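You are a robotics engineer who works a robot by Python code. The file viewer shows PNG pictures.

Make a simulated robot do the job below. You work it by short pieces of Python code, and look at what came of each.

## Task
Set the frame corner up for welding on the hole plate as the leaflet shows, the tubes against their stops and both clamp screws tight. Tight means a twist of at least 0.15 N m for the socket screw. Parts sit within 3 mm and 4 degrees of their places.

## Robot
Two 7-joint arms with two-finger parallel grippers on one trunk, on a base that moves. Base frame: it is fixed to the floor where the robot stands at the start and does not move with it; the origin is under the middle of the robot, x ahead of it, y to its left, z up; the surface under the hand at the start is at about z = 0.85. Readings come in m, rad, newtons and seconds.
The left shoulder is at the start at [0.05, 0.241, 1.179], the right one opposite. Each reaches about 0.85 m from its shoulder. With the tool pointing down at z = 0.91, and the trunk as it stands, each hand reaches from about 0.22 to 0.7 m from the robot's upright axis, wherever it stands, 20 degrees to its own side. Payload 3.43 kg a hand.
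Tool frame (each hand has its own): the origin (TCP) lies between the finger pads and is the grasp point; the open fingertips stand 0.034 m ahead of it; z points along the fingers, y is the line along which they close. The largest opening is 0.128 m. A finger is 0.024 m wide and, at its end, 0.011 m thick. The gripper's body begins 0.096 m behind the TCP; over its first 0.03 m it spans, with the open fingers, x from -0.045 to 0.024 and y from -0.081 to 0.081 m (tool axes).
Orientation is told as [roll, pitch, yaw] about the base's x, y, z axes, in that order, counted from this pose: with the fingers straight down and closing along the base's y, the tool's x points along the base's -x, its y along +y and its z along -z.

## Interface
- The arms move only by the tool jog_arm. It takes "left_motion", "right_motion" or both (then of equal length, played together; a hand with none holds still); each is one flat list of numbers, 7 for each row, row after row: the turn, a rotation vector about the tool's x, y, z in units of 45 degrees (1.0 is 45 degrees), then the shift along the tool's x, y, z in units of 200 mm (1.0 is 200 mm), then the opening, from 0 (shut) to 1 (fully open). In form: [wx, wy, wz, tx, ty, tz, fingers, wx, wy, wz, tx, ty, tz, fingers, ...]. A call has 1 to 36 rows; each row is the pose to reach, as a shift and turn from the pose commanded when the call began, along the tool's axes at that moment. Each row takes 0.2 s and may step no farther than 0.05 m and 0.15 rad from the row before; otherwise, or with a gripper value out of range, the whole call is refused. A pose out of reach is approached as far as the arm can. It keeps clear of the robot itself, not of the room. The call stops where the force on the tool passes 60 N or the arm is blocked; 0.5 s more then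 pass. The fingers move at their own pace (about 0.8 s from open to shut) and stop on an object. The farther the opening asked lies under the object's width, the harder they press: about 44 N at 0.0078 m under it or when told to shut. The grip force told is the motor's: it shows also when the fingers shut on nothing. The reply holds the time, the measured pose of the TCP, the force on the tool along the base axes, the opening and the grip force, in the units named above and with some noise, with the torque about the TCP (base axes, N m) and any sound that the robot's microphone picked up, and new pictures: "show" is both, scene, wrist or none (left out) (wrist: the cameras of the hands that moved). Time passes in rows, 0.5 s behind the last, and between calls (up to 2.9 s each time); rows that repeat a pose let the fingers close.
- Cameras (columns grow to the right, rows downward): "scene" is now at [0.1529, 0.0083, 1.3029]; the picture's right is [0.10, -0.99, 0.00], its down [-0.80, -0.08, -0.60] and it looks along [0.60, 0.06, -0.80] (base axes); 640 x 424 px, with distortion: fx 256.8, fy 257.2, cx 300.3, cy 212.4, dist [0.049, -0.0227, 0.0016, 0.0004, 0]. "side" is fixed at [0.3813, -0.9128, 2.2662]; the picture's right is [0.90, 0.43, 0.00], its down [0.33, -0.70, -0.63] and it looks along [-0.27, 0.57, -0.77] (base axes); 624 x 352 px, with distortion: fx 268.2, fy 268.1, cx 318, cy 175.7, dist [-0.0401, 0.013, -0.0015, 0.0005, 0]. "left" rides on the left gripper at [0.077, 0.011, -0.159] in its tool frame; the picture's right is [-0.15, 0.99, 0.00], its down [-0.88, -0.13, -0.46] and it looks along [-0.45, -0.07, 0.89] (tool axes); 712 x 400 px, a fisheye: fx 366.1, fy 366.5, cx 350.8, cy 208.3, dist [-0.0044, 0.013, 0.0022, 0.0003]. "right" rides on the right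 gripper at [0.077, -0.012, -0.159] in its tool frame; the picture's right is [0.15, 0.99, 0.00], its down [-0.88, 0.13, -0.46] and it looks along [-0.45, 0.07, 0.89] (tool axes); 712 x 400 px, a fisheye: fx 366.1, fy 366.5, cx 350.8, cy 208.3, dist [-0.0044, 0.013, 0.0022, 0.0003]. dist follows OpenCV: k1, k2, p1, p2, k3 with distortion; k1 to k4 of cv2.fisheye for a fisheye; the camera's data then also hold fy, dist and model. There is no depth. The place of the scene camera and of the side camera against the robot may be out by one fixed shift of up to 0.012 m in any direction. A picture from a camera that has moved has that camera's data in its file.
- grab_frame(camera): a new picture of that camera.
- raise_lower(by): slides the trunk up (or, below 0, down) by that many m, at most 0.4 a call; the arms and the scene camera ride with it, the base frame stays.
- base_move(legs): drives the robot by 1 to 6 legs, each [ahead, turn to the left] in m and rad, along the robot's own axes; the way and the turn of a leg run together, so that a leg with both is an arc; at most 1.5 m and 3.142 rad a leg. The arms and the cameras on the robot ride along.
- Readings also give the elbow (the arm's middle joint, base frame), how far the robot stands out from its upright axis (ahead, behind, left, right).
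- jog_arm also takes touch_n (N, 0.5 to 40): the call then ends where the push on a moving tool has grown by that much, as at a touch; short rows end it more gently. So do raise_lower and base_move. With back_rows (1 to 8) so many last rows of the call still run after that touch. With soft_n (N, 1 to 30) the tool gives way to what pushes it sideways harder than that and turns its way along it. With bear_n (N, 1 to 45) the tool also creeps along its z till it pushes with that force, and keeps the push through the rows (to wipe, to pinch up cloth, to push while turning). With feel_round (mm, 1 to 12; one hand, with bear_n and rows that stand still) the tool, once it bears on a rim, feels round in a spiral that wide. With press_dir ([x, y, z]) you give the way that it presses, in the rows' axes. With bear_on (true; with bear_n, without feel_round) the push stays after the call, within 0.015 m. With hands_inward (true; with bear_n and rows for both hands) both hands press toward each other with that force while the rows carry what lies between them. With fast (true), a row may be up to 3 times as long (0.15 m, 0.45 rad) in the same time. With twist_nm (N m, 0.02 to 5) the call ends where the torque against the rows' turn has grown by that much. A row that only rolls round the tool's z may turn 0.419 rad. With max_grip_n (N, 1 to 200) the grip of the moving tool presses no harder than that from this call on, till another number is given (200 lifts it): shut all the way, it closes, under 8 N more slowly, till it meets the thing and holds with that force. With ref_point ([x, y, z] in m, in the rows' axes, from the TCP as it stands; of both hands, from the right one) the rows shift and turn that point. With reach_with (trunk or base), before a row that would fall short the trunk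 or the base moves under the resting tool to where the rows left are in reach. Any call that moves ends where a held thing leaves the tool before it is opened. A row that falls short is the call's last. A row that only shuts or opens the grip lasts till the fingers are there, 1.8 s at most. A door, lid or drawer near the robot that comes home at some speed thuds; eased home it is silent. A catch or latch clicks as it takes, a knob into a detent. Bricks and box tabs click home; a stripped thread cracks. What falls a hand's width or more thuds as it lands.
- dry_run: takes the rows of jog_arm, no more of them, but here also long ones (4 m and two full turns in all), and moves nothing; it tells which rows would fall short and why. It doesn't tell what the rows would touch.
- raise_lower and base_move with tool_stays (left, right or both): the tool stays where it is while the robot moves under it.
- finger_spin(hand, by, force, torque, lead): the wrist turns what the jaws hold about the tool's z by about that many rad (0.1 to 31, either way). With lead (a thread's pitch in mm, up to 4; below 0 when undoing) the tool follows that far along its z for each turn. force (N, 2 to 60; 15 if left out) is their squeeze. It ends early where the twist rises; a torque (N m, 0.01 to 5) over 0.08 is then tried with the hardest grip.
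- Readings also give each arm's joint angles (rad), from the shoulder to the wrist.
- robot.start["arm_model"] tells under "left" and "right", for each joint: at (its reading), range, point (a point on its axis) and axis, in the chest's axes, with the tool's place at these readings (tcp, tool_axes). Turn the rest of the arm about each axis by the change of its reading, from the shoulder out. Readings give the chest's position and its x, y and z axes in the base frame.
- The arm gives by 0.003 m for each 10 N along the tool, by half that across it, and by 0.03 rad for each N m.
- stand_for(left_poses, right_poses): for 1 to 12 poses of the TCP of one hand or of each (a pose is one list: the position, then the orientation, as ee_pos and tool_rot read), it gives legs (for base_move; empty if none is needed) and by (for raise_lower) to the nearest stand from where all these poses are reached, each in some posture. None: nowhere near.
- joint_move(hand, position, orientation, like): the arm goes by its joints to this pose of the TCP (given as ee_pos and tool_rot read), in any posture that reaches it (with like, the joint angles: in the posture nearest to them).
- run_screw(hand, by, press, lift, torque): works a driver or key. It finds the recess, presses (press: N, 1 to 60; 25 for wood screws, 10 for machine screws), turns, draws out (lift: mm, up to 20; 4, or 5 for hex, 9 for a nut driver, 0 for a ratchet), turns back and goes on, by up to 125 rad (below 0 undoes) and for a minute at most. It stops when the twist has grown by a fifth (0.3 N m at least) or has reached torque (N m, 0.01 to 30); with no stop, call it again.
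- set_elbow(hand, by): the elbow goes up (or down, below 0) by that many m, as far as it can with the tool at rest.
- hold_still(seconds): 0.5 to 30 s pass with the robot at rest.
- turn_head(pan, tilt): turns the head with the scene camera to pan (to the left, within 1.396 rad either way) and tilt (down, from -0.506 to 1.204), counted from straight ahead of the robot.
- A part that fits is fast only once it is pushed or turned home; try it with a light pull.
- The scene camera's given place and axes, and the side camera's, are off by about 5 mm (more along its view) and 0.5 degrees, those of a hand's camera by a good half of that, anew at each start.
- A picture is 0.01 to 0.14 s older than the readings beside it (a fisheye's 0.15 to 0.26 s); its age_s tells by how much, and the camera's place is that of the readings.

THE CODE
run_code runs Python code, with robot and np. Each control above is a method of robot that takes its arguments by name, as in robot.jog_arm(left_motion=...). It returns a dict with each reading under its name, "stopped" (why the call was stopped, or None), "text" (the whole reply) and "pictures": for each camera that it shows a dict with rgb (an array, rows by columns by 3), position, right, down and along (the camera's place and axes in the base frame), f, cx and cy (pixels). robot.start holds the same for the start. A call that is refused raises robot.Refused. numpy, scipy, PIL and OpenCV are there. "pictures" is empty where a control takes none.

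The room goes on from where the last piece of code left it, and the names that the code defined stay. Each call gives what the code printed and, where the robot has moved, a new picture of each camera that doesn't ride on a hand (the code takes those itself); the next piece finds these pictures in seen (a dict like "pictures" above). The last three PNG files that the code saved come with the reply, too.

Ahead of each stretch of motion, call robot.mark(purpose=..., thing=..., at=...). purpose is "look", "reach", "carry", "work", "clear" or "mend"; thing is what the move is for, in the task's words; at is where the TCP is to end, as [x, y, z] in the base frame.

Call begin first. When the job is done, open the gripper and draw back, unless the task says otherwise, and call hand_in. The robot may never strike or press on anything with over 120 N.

Request:
begin()

```text
The code runs in /workdir/runs/start0.
time_s: 0.0
left_ee_pos: [0.3723, -0.0084, 1.1151]
left_tool_rot: [0.0, 0.001, 0.0]
left_force: [0.0, 0.2, -0.3]
left_moment: [-0.01, 0.0, 0.0]
left_width: 0.128
left_grasp_force: 0.1
left_joint angles: [2.068, 0.209, -1.578, 1.653, 2.063, -1.625, 1.454]
left_elbow: [0.3219, 0.2882, 1.3234]
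right_ee_pos: [0.3789, -0.3631, 1.1213]
right_tool_rot: [0.001, 0.0, 0.001]
right_force: [-0.2, 0.0, 0.2]
right_moment: [0.01, 0.02, -0.01]
right_width: 0.1281
right_grasp_force: 0.0
right_joint angles: [-0.237, 2.152, 0.473, 1.874, -0.979, 1.566, -2.632]
right_elbow: [0.1082, -0.4957, 1.3457]
trunk travel left (down, up): [-0.35, 0.051]
robot x, y, heading: [0.0006, 0.0002, 0.001]
stands out: [0.425, 0.28, 0.336, 0.569]
chest position: [0.0012, 0.0001, 1.1791]
chest axes: [[1.0, 0.0, 0.0], [0.0, 1.0, 0.0], [0.0, 0.0, 1.0]]
head pan, tilt: [0.099, 0.929]
at 0 s; pictures: scene, side
```

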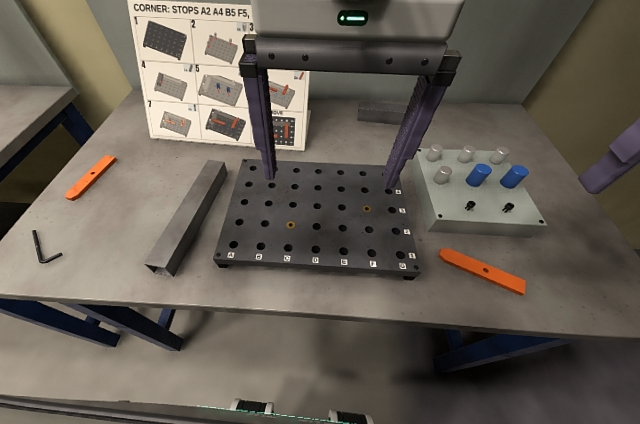

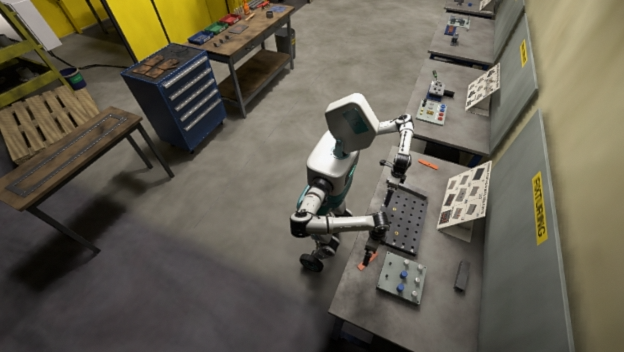

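```python
from PIL import Image
import cv2, json
print(robot.start.keys())
print(robot.start['text'][:1500])
print(robot.start['arm_model'])
P={}
for c in ['scene','left','right','side']:
    r=robot.grab_frame(camera=c)
    P[c]=r['pictures'][c]
    print(c,{k:v for k,v in P[c].items() if k!='rgb'})
def save(p,name,box=None,s=1):
    im=Image.fromarray(p['rgb'] if isinstance(p,dict) else p)
    if box: im=im.crop(box)
    if s!=1: im=im.resize((int(im.width*s),int(im.height*s)),Image.LANCZOS)
    im.save(name)
save(P['scene'],'s.png',s=2.5)
save(P['left'],'l.png',s=2)
save(P['right'],'r.png',s=2)
```

```text
dict_keys(['stopped', 'text', 'time_s', 'left_ee_pos', 'left_tool_rot', 'left_force', 'left_moment', 'left_width', 'left_grasp_force', 'left_joint angles', 'left_elbow', 'right_ee_pos', 'right_tool_rot', 'right_force', 'right_moment', 'right_width', 'right_grasp_force', 'right_joint angles', 'right_elbow', 'trunk travel left (down, up)', 'robot x, y, heading', 'stands out', 'chest position', 'chest axes', 'head pan, tilt', 'pictures', 'arm_model'])
time_s: 0.0
left_ee_pos: [0.3723, -0.0084, 1.1151]
left_tool_rot: [0.0, 0.001, 0.0]
left_force: [0.0, 0.2, -0.3]
left_moment: [-0.01, 0.0, 0.0]
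left_width: 0.128
left_grasp_force: 0.1
left_joint angles: [2.068, 0.209, -1.578, 1.653, 2.063, -1.625, 1.454]
left_elbow: [0.3219, 0.2882, 1.3234]
right_ee_pos: [0.3789, -0.3631, 1.1213]
right_tool_rot: [0.001, 0.0, 0.001]
right_force: [-0.2, 0.0, 0.2]
right_moment: [0.01, 0.02, -0.01]
right_width: 0.1281
right_grasp_force: 0.0
right_joint angles: [-0.237, 2.152, 0.473, 1.874, -0.979, 1.566, -2.632]
right_elbow: [0.1082, -0.4957, 1.3457]
trunk travel left (down, up): [-0.35, 0.051]
robot x, y, heading: [0.0006, 0.0002, 0.001]
stands out: [0.425, 0.28, 0.336, 0.569]
chest position: [0.0012, 0.0001, 1.1791]
chest axes: [[1.0, 0.0, 0.0], [0.0, 1.0, 0.0], [0.0, 0.0, 1.0]]
head pan, tilt: [0.099, 0.929]
{'left': {'at': [2.06769, 0.21031, -1.57848, 1.65265, 2.06333, -1.62508, 1.45421], 'range': [[-1.15192, 2.96706], [-0.40143, 2.56563], [-2.56563, 2.56563], [0.03491, 2.51327], [-2.86234, 2.86234], [-2.00713, 2.00713], [-3.00197, 3.00197]], 'point': [[0.05, 0.1767, 0.0], [0.05, 0.2411, 0.0], [0.13, 0.2606, 0.0434], [0.3203, 0.2863, 0.1464], [0.3489, 0.1937, 0.161], [0.3726, -0.0087, 0.1721], [0.3726, -0.0087, 0.1171]], 'axis': [[0.0, -1.0, 0.0], [-0.4767, 0.0, 0.8791], [-0.8597, -0.2087, -0.4662], [0.4752, 0.0075, -0.8798], [-0.1163, 0.9917, -0.0543], [-0.9932, -0.1164, 0.0], [0.0, 0.0001, 1.0]], 'slides': [False, False, False, False, False, False, False], 'tcp': [0.3726, -0.0087, -0.0639], 'tool_axes': [[-1.0, -0.0001, 0.0], [-0.0001, 1.0, -0.0001], [0.0, -0.0001, -1.0]]}, 'right': {'at': [-0.23754, 2.15182, 0.47368, 1.87431, -0.97913, 1.56504, -2.63126], 'range': [[-1.15192, 2.96706], [-0.40143, 2.56563], [-2.56563, 2.56563], [0.03491, 2.51327], [-2.86234, 2.86234], [-2.00713, 2.00713], [-3.00197, 3.00197]], 'point': [[0.05, -0.1768, 0.0], [0.05, -0.2412, 0.0], [0.062, -0.3189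, 0.0496], [0.1091, -0.4953, 0.1686], [0.2011, -0.4628, 0.1792], [0.379, -0.3631, 0.178], [0.379, -0.3631, 0.123]], 'axis': [[0.0, -1.0, 0.0], [-0.9719, 0.0, 0.2354], [0.1292, -0.8359, 0.5335], [-0.2682, 0.4885, 0.8303], [0.8724, 0.4887, -0.0057], [-0.4887, 0.8724, 0.0007], [-0.0003, 0.0006, -1.0]], 'slides': [False, False, False, False, False, False, False], 'tcp': [0.379, -0.363, -0.058], 'tool_axes': [[-1.0, -0.0003, 0.0003], [-0.0003, 1.0, 0.0006], [-0.0003, 0.0006, -1.0]]}}
scene {'position': array([0.1529, 0.0083, 1.3029]), 'right': array([ 0.0997, -0.995 ,  0.    ]), 'down': array([-0.7966, -0.0798, -0.5992]), 'along': array([ 0.5963,  0.0598, -0.8006]), 'f': 256.8, 'cx': 300.3, 'cy': 212.4, 'fy': 257.2, 'dist': array([ 0.049 , -0.0227,  0.0016,  0.0004,  0.    ]), 'model': 'radial', 'age_s': 0.045}
left {'position': array([0.296 , 0.0028, 1.2757]), 'right': array([1.456e-01, 9.893e-01, 1.000e-04]), 'down': array([ 0.8805, -0.1296,  0.4559]), 'along': array([ 0.4511, -0.0663, -0.89  ]), 'f': 366.1, 'cx': 350.8, 'cy': 208.3, 'fy': 366.5, 'dist': array([-0.0044,  0.013 ,  0.0022,  0.0003]), 'model': 'fisheye', 'age_s': 0.239}
right {'position': array([ 0.3024, -0.3724,  1.2799]), 'right': array([-1.463e-01,  9.893e-01,  6.000e-04]), 'down': array([0.8807, 0.13  , 0.4554]), 'along': array([ 0.4504,  0.0672, -0.8903]), 'f': 366.1, 'cx': 350.8, 'cy': 208.3, 'fy': 366.5, 'dist': array([-0.0044,  0.013 ,  0.0022,  0.0003]), 'model': 'fisheye', 'age_s': 0.197}
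side {'position': array([ 0.3813, -0.9128,  2.2662]), 'right': array([0.9033, 0.429 , 0.    ]), 'down': array([ 0.3318, -0.6986, -0.6339]), 'along': array([-0.272 ,  0.5726, -0.7734]), 'f': 268.2, 'cx': 318.0, 'cy': 175.7, 'fy': 268.1, 'dist': array([-0.0401,  0.013 , -0.0015,  0.0005,  0.    ]), 'model': 'radial', 'age_s': 0.049}
at 0 s; pictures: s.png, l.png, r.png
```

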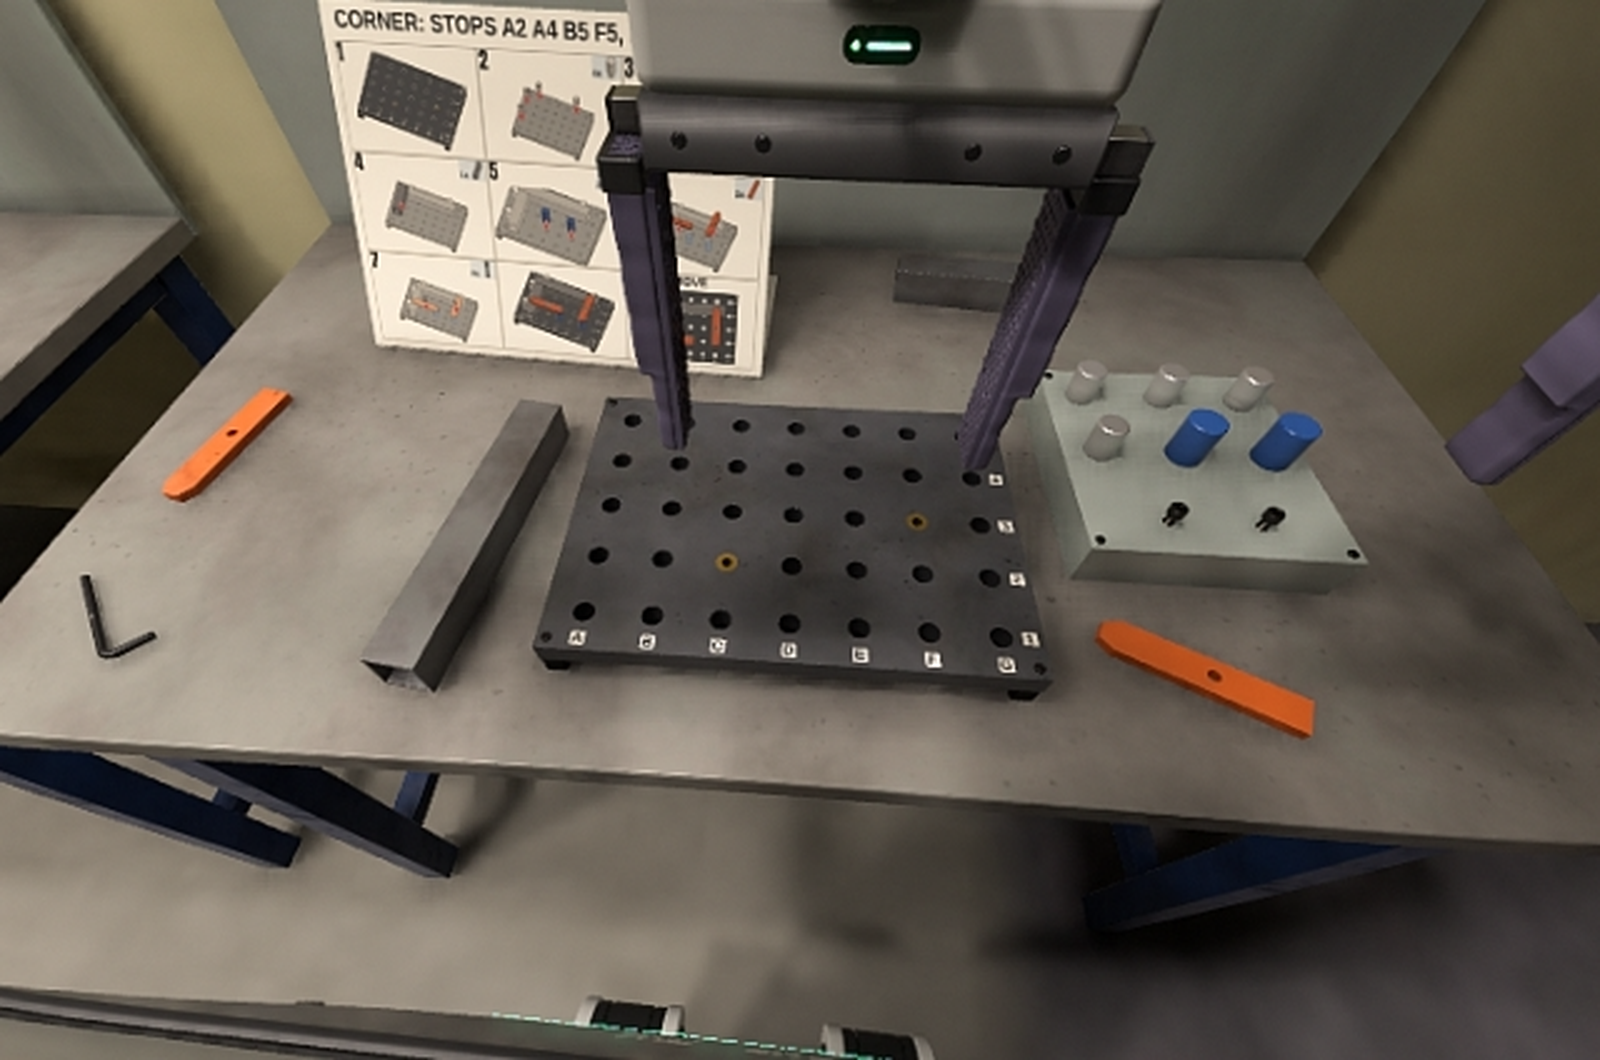

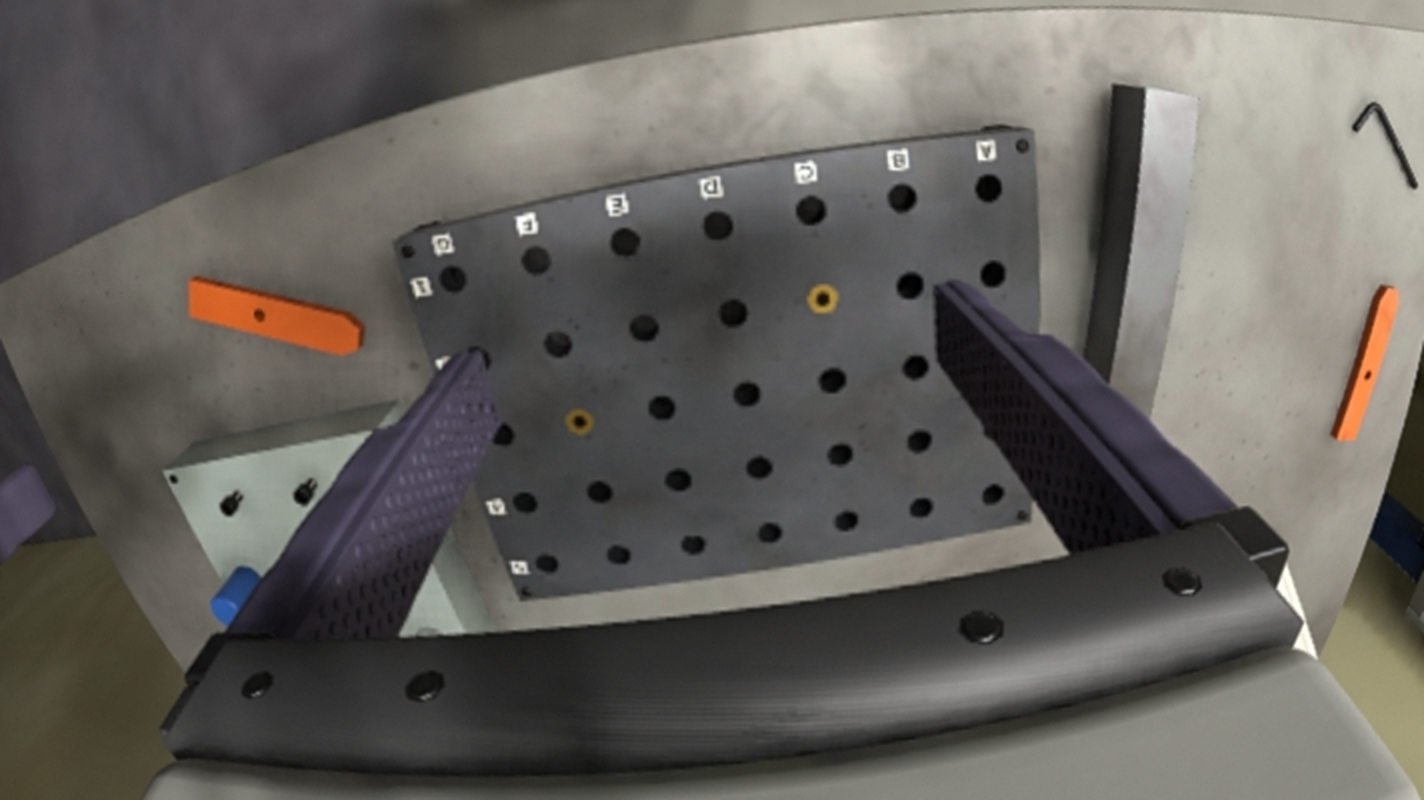

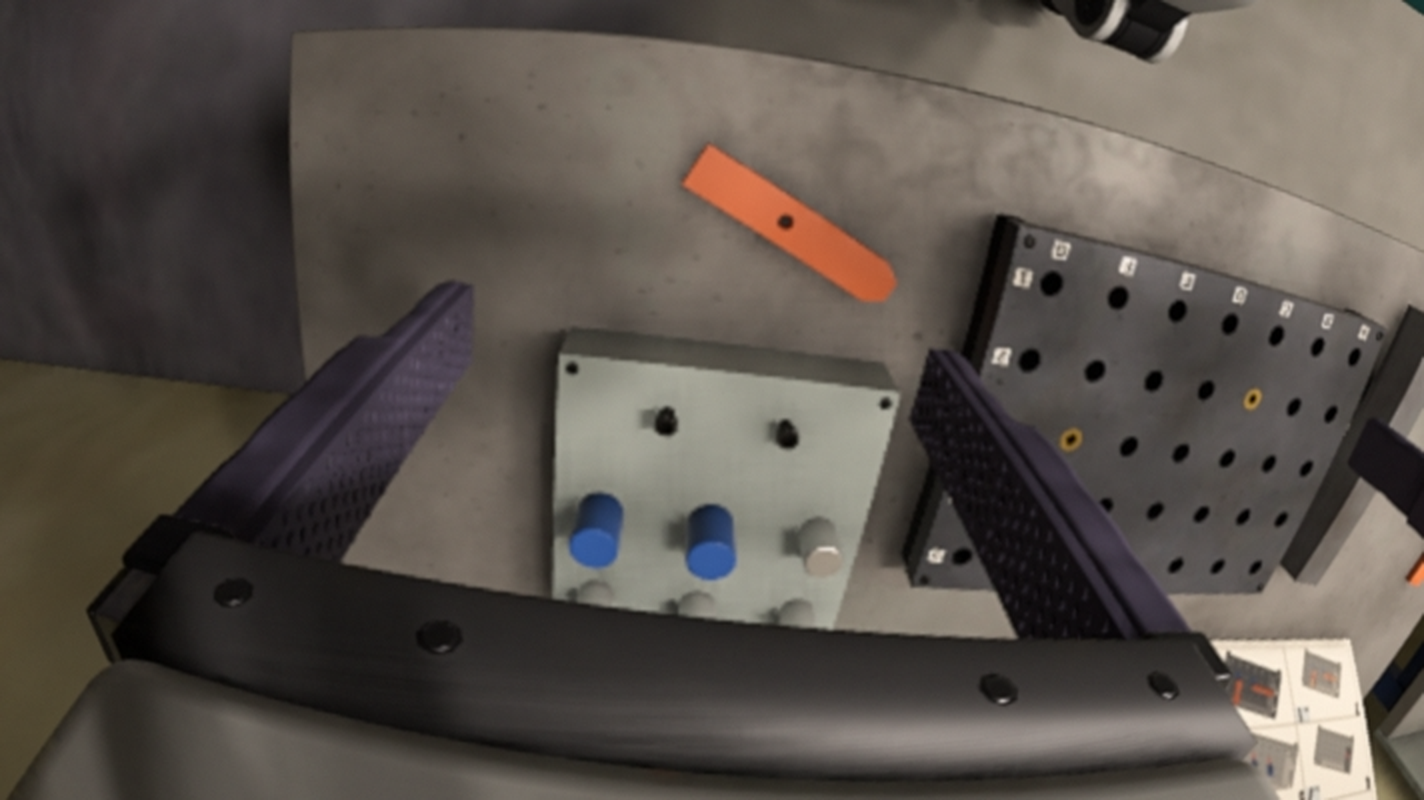

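```python
def avg(cam,n=6):
    ps=[robot.grab_frame(camera=cam)['pictures'][cam] for i in range(n)]
    p=dict(ps[-1]); p['rgb']=np.clip(np.mean([q['rgb'].astype(float) for q in ps],0)+.5,0,255).astype(np.uint8)
    p['position']=np.mean([q['position'] for q in ps],0)
    return p
P0={c:avg(c) for c in ['scene','left','right','side']}
save(P0['side'],'a.png',(340,120,560,330),6)
save(P0['scene'],'b.png',(120,0,320,160),7)
```

```text
at 0 s; pictures: a.png, b.png
```

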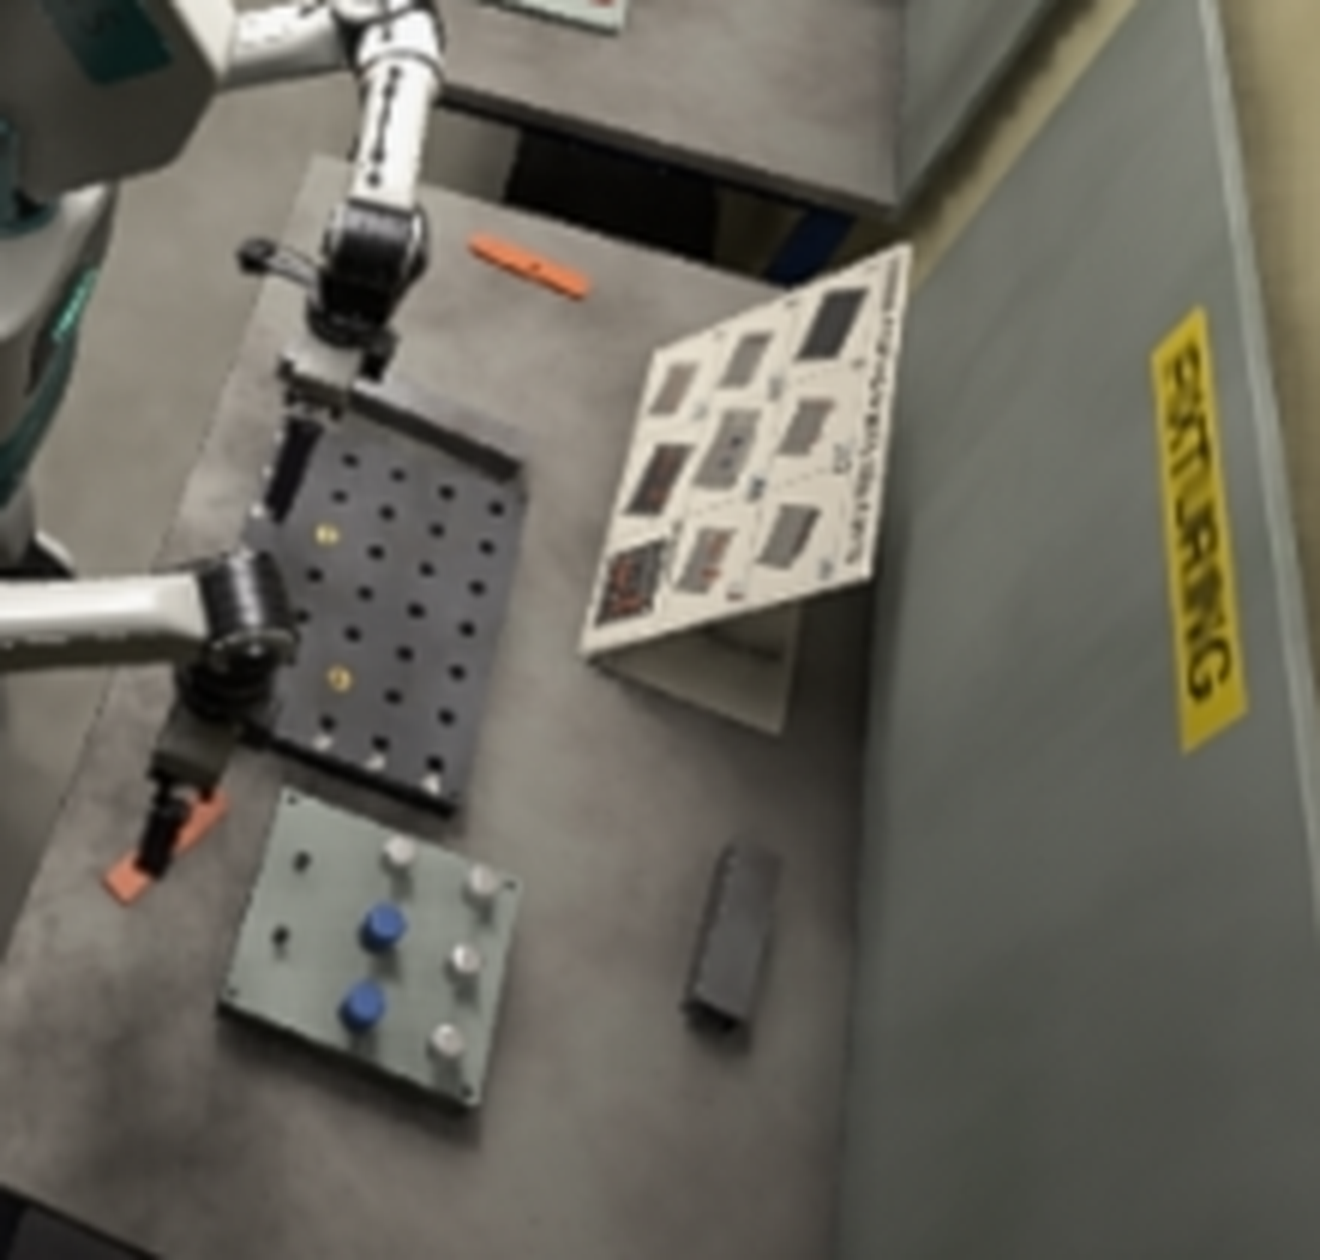

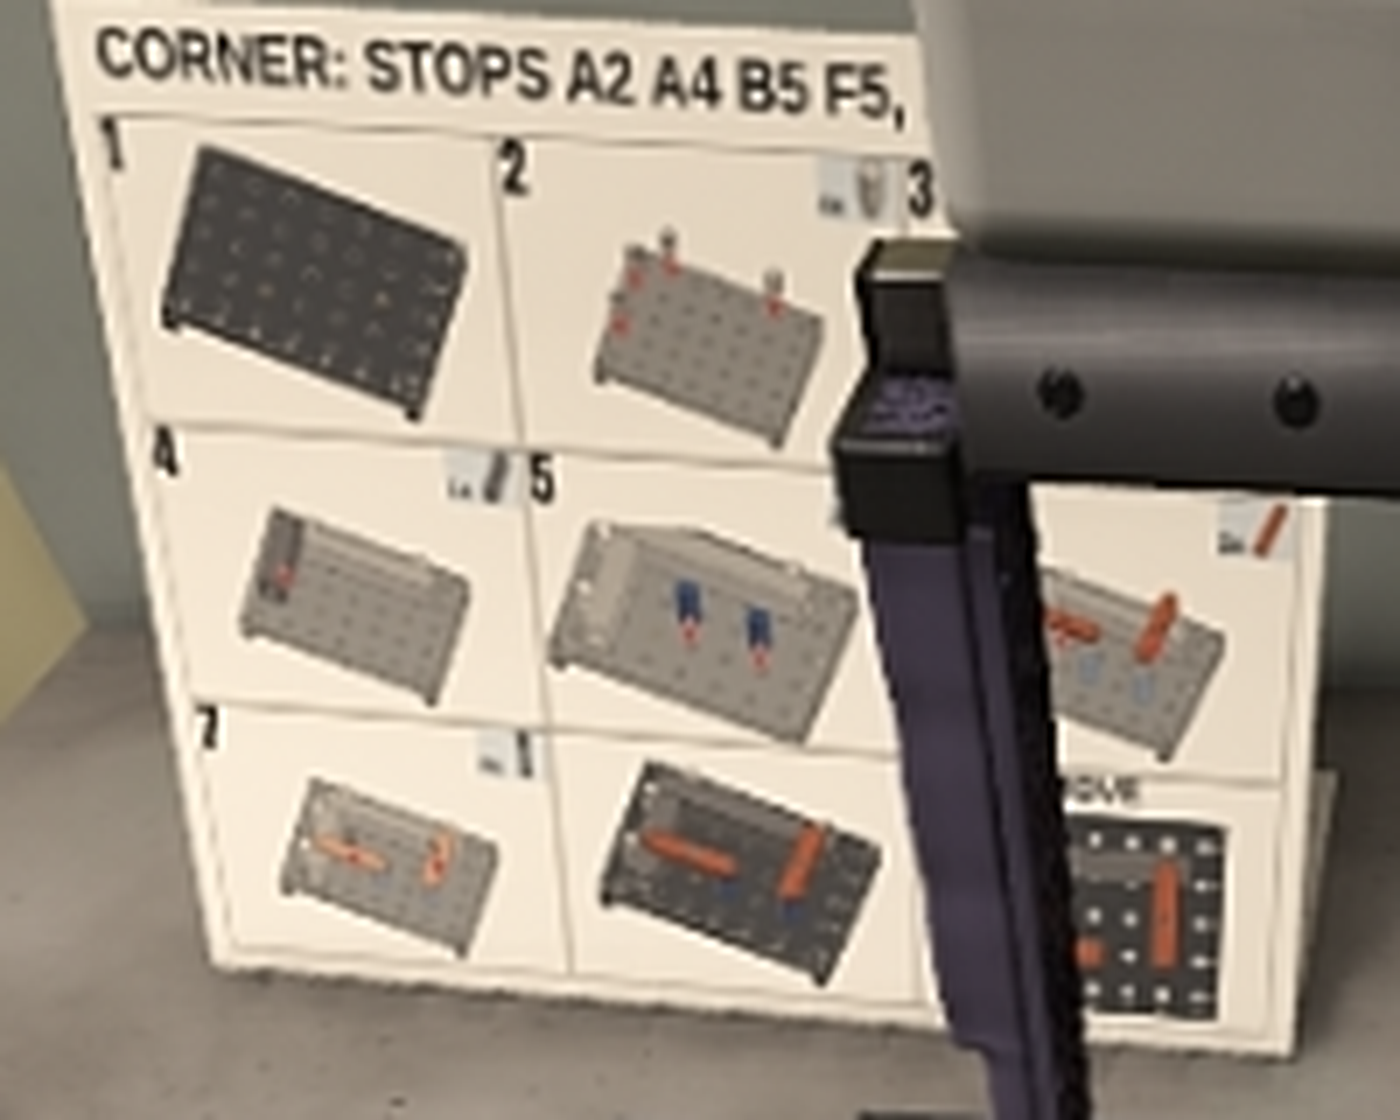

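```python
from scipy.spatial.transform import Rotation as Rot
from scipy.optimize import least_squares
np.set_printoptions(precision=4,suppress=True,linewidth=150)
def Kof(p): return np.array([[p['f'],0,p['cx']],[0,p.get('fy',p['f']),p['cy']],[0,0,1.]])
def Rof(p):
    M=np.array([p['right'],p['down'],p['along']],float).T
    U,S,Vt=np.linalg.svd(M); return U@Vt
def rays(p,uv):
    uv=np.array(uv,float).reshape(-1,1,2)
    if p['model']=='fisheye': n=cv2.fisheye.undistortPoints(uv,Kof(p),np.array(p['dist'],float))
    else: n=cv2.undistortPointsIter(uv,Kof(p),np.array(p['dist'],float),None,None,(3,100,1e-10))
    n=n.reshape(-1,2); d=np.c_[n,np.ones(len(n))]@Rof(p).T
    return d/np.linalg.norm(d,axis=1)[:,None]
def proj(p,X):
    X=np.array(X,float).reshape(-1,3); c=(X-p['position'])@Rof(p)
    if p['model']=='fisheye':
        r=np.hypot(c[:,0],c[:,1])+1e-12; th=np.arctan2(r,c[:,2]); k=p['dist']
        td=th*(1+k[0]*th**2+k[1]*th**4+k[2]*th**6+k[3]*th**8)
        return np.c_[p['f']*td*c[:,0]/r+p['cx'],p['fy']*td*c[:,1]/r+p['cy']]
    u,_=cv2.projectPoints(c.reshape(-1,1,3),np.zeros(3),np.zeros(3),Kof(p),np.array(p['dist'],float))
    return u.reshape(-1,2)
def onz(p,uv,z):
    d=rays(p,uv); t=(z-p['position'][2])/d[:,2]
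    return p['position']+d*t[:,None]
def tri(obs):
    A=np.zeros((3,3));b=np.zeros(3)
    for p,uv in obs:
        d=rays(p,uv)[0];M=np.eye(3)-np.outer(d,d);A+=M;b+=M@p['position']
    X=np.linalg.solve(A,b)
    return X,[np.round(proj(p,X)[0]-np.array(uv),1) for p,uv in obs]
def U(u,v,s): return ((u+.5)/s-.5,(v+.5)/s-.5)
S,L,R_=P0['scene'],P0['left'],P0['right']
print('C2',tri([(S,U(727,562,2.5)),(L,U(822,298,2)),(R_,U(1253,398,2))]))
print('F3',tri([(S,U(917,521,2.5)),(L,U(579,421,2)),(R_,U(1071,439,2))]))
print('A1',tri([(S,U(583,610,2.5)),(L,U(988,187,2)),(R_,U(1355,356,2))]))
print('G1',tri([(S,U(1000,637,2.5)),(L,U(453,278,2)),(R_,U(1051,283,2))]))
print('A5',tri([(S,U(632,420,2.5)),(L,U(993,493,2)),(R_,U(1256,567,2))]))
print('clampR hole',tri([(S,U(1214,675,2.5)),(L,U(259,315,2)),(R_,U(786,221,2))]))
print('clampL hole',tri([(S,U(232,433,2.5)),(L,U(1368,375,2))]))
print('rack corner',tri([(S,U(1353,553,2.5)),(L,U(174,479,2)),(R_,U(572,368,2))]))
print('blue top',tri([(S,U(1298,426,2.5)),(R_,U(595,547,2))]))
print('blue top',tri([(S,U(1208,423,2.5)),(R_,U(711,559,2))]))
print('pin top',tri([(S,U(1113,425,2.5)),(R_,U(823,561,2))]))
save(S,'a.png',(400,130,560,310),8)
save(R_,'b.png',(260,150,460,330),7)
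save(S,'c.png',(20,140,240,290),7)
```

```text
C2 (array([0.4268, 0.0526, 0.8915]), [array([1.1, 0.8]), array([ 1.7, -0.6]), array([0.1, 1.2])])
F3 (array([ 0.4822, -0.0963,  0.8906]), [array([1.6, 0.9]), array([ 2.1, -0.9]), array([0.3, 1.8])])
A1 (array([0.3735, 0.1515, 0.8922]), [array([1.1, 1.2]), array([1.6, 0. ]), array([0.2, 1. ])])
G1 (array([ 0.3831, -0.1493,  0.8903]), [array([2.3, 1.3]), array([ 2.4, -0.8]), array([0.5, 2.2])])
A5 (array([0.5763, 0.1595, 0.8892]), [array([0.8, 0.6]), array([ 1.3, -0.2]), array([0. , 0.6])])
clampR hole (array([ 0.3848, -0.3097,  0.8607]), [array([3.3, 1.6]), array([ 2. , -1.2]), array([0.7, 3.3])])
clampL hole (array([0.551 , 0.5452, 0.8589]), [array([0.4, 0.3]), array([0.4, 0.2])])
rack corner (array([ 0.4811, -0.4211,  0.8947]), [array([3.5, 1.1]), array([ 1.9, -1.4]), array([0.8, 3.5])])
blue top (array([ 0.5835, -0.3967,  0.9243]), [array([0.3, 1.4]), array([0.4, 2.3])])
blue top (array([ 0.5797, -0.3253,  0.9258]), [array([0.2, 1. ]), array([0.3, 1.7])])
pin top (array([ 0.5776, -0.2536,  0.9189]), [array([0.2, 1.1]), array([0.3, 1.8])])
at 0 s; pictures: a.png, b.png, c.png
```

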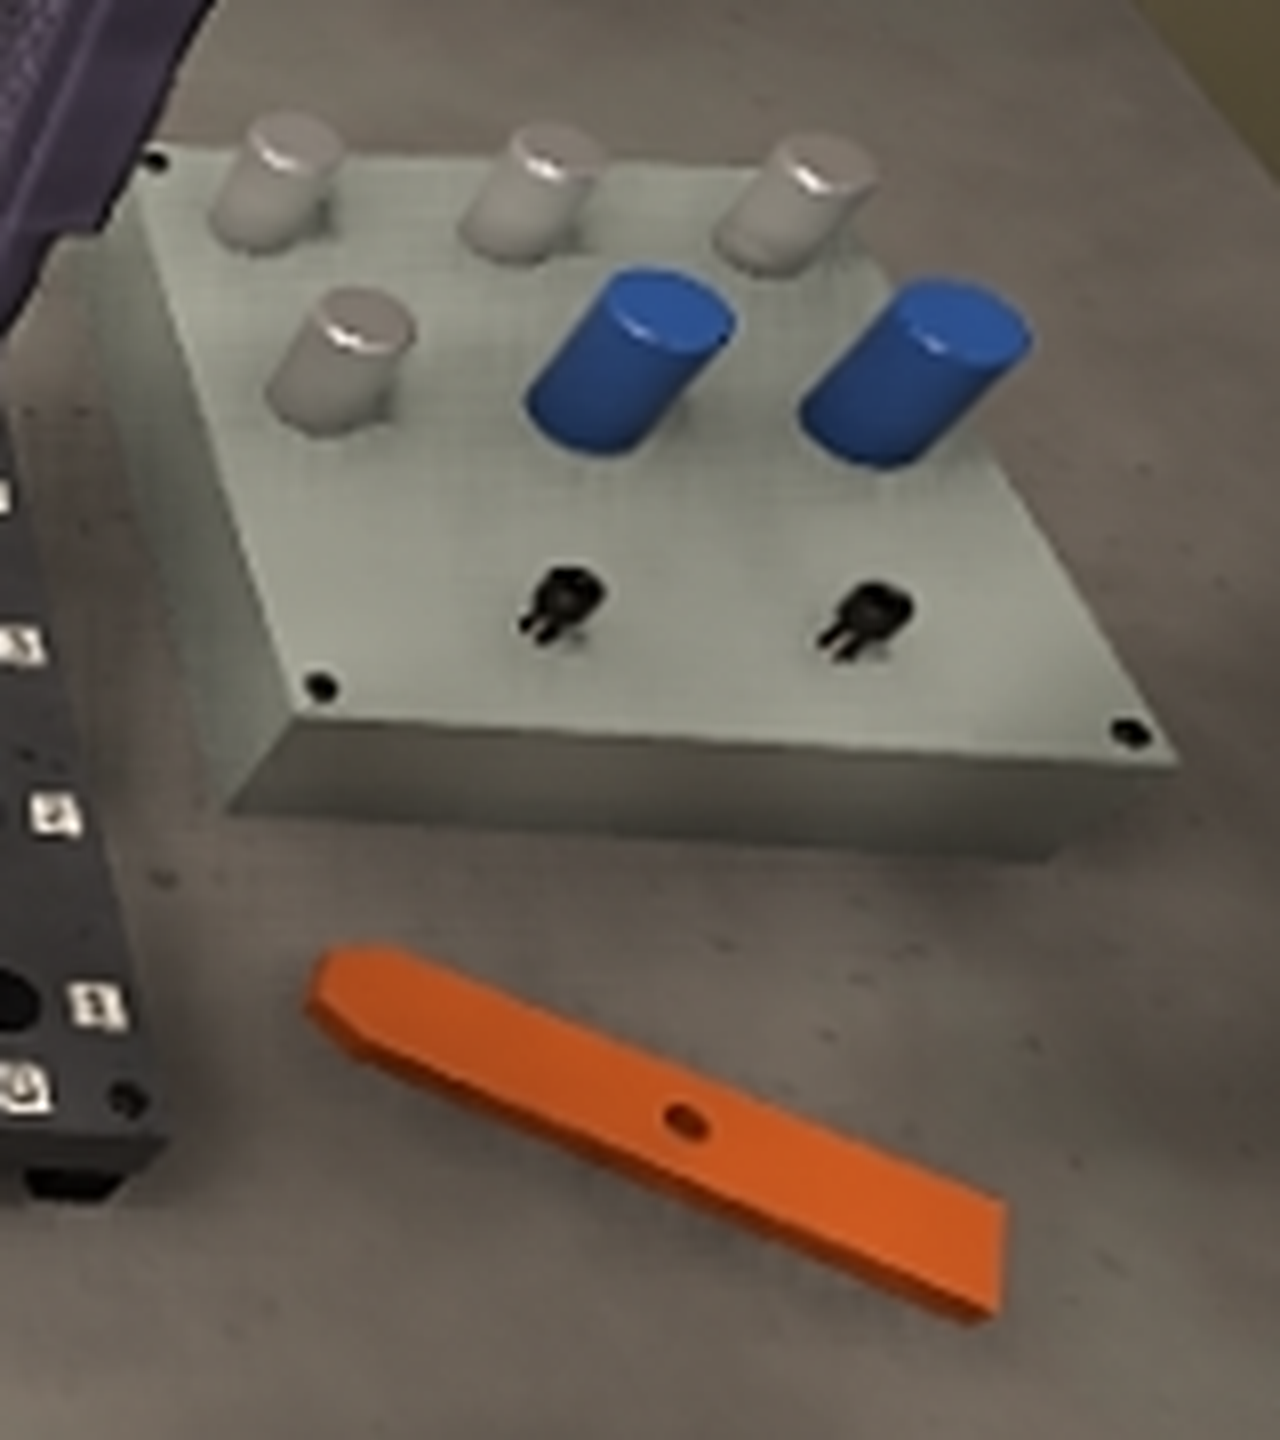

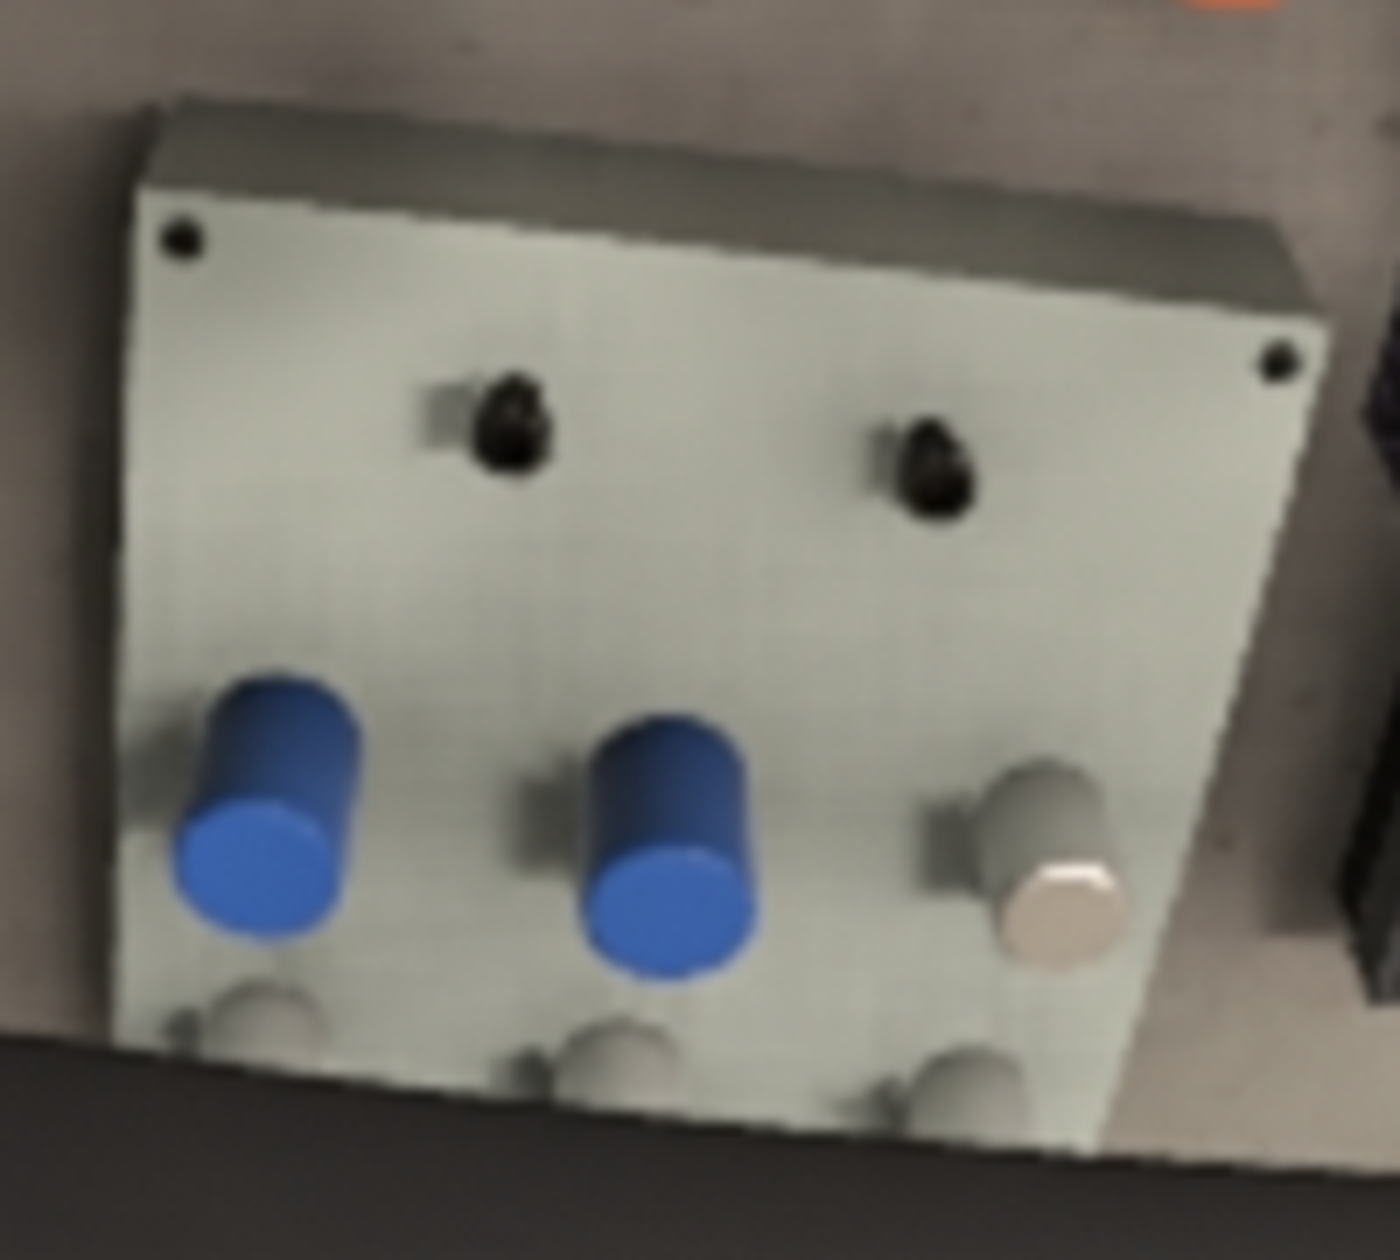

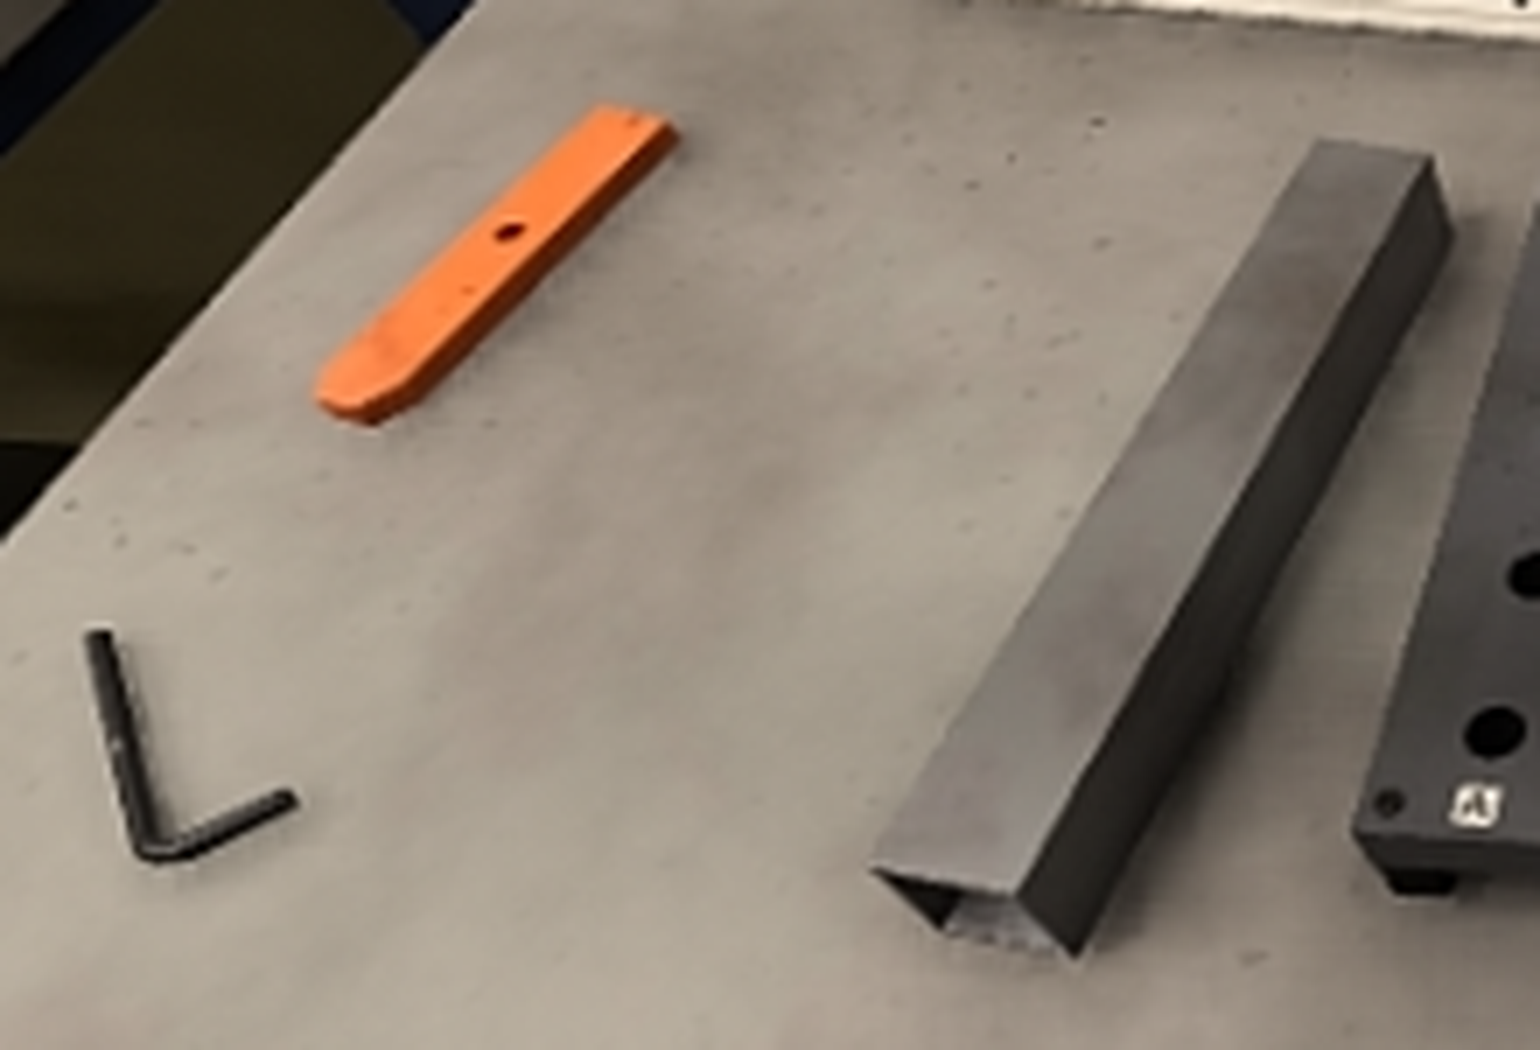

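```python
from scipy.spatial.transform import Slerp
R0=np.diag([-1.,1,-1])
def RR(yaw=0,pitch=0,roll=0): return Rot.from_euler('xyz',[roll,pitch,yaw]).as_matrix()@R0
def rpy(R): return Rot.from_matrix(R@R0.T).as_euler('xyz')
def pose(r,h):
    a=r[h+'_tool_rot']; return np.array(r[h+'_ee_pos'],float),RR(a[2],a[1],a[0])
r=robot.grab_frame(camera='left'); print(r.keys()); print(r['text'])
for i in range(4):
    r=robot.grab_frame(camera='left'); print(r['pictures']['left']['position'],r['pictures']['left']['along'],r.get('left_ee_pos'),r.get('left_tool_rot'),r.get('time_s'))
for n,uv in [('long near L',U(872,868,7)),('long near R',U(1018,893,7)),('far L',U(1320,138,7)),('far R',U(1433,155,7))]:
    print(n,onz(S,(uv[0]+20,uv[1]+140),0.883))
print(onz(S,[U(897,258,2.5),U(895,275,2.5)],0.883),onz(S,[U(894,302,2.5)],0.853))
SD=P0['side']
for uv in [(735,845),(783,852),(745,1020),(688,1003)]:
    u=U(*uv,6); print(onz(SD,(u[0]+340,u[1]+120),0.883))
for uv in [(328,535),(340,679)]:
    u=U(*uv,6); print('bush',onz(SD,(u[0]+340,u[1]+120),0.89))
print('leaflet',onz(S,[U(376,345,2.5),U(762,377,2.5)],0.853))
u=U(908,243,6);print(tri([(S,U(318,0,2.5)),(SD,(u[0]+340,u[1]+120))]))
print('key',onz(S,[U(85,576,2.5),U(106,656,2.5),U(154,635,2.5)],0.856))
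```

```text
dict_keys(['stopped', 'text', 'taken', 'pictures'])
taken
[0.296  0.0028 1.2757] [ 0.4511 -0.0663 -0.89  ] None None None
[0.296  0.0028 1.2757] [ 0.4511 -0.0663 -0.89  ] None None None
[0.296  0.0028 1.2757] [ 0.4511 -0.0663 -0.89  ] None None None
[0.296  0.0028 1.2757] [ 0.4511 -0.0663 -0.89  ] None None None
long near L [[0.3273 0.3011 0.883 ]]
long near R [[0.3241 0.2624 0.883 ]]
far L [[0.6018 0.2754 0.883 ]]
far R [[0.5976 0.2349 0.883 ]]
[[ 0.8854 -0.0914  0.883 ]
 [ 0.8496 -0.088   0.883 ]] [[ 0.8426 -0.0921  0.853 ]]
[[ 0.8439 -0.0889  0.883 ]]
[[ 0.8841 -0.0775  0.883 ]]
[[ 0.871  -0.2433  0.883 ]]
[[ 0.8253 -0.249   0.883 ]]
bush [[0.4247 0.0701 0.89  ]]
bush [[ 0.4782 -0.082   0.89  ]]
leaflet [[0.7019 0.4779 0.853 ]
 [0.6937 0.0513 0.853 ]]
(array([0.847 , 0.4731, 1.1194]), [array([-2.1, -1.5]), array([-0.1,  0.7])])
key [[0.3887 0.5734 0.856 ]
 [0.3242 0.508  0.856 ]
 [0.3439 0.484  0.856 ]]
at 0 s; pictures: none, as the robot has not moved
```

```python
for yaw in [1.57,-1.57]:
  for x in [0.85,0.87]:
    r=robot.stand_for(right_poses=[[x,-0.17,0.895,0,0,yaw]]); print(x,yaw,r['text'])
r=robot.stand_for(right_poses=[[0.86,-0.17,0.895,0,0,-1.57],[0.45,0.12,0.93,0,0,0]]); print(r)
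r=robot.stand_for(left_poses=[[0.86,-0.17,0.895,0,0,-1.57]]); print(r)
print('edge',onz(S,[U(0,737,2.5),U(400,760,2.5),U(800,785,2.5),U(1200,812,2.5),U(1590,836,2.5)],0.853))
print('floor',onz(S,[U(290,868,2.5),U(450,876,2.5),U(1095,930,2.5),U(630,1000,2.5),U(880,1030,2.5),U(1130,870,2.5)],0.0))
save(SD,'a.png',(250,70,480,352),5)
im=np.clip((S['rgb']/255.)**0.55*255,0,255).astype(np.uint8)
save(im,'b.png',(0,270,640,424),2.5)
```

```text
0.85 1.57 legs: [[0.0, -1.107], [0.1677, 0.0], [0.0, 2.677]]
by: 0.0
0.87 1.57 legs: [[0.0, -1.107], [0.1677, 0.0], [0.0, 2.677]]
by: 0.0
0.85 -1.57 legs: [[0.0, -1.107], [0.1677, 0.0], [0.0, 2.677]]
by: 0.0
0.87 -1.57 legs: [[0.0, -1.107], [0.1677, 0.0], [0.0, 2.677]]
by: 0.0
{'stopped': None, 'text': 'legs: [[0.0, -0.785], [0.1061, 0.0], [0.0, 1.833]]\nby: -0.2', 'legs': [[0.0, -0.785], [0.1061, 0.0], [0.0, 1.833]], 'by': -0.2, 'pictures': {}}
{'stopped': None, 'text': 'legs: [[0.0, -0.785], [0.1061, 0.0], [0.0, -0.785]]\nby: 0.0', 'legs': [[0.0, -0.785], [0.1061, 0.0], [0.0, -0.785]], 'by': 0.0, 'pictures': {}}
edge [[ 0.2604  0.5435  0.853 ]
 [ 0.271   0.2614  0.853 ]
 [ 0.2802 -0.0116  0.853 ]
 [ 0.2919 -0.27    0.853 ]
 [ 0.3012 -0.5162  0.853 ]]
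floor [[ 0.2953  0.8535  0.    ]
 [ 0.308   0.5651  0.    ]
 [ 0.3406 -0.561   0.    ]
 [ 0.1644  0.2073  0.    ]
 [ 0.1671 -0.1942  0.    ]
 [ 0.4408 -0.6434  0.    ]]
at 0 s; pictures: scene, side, a.png, b.png
```

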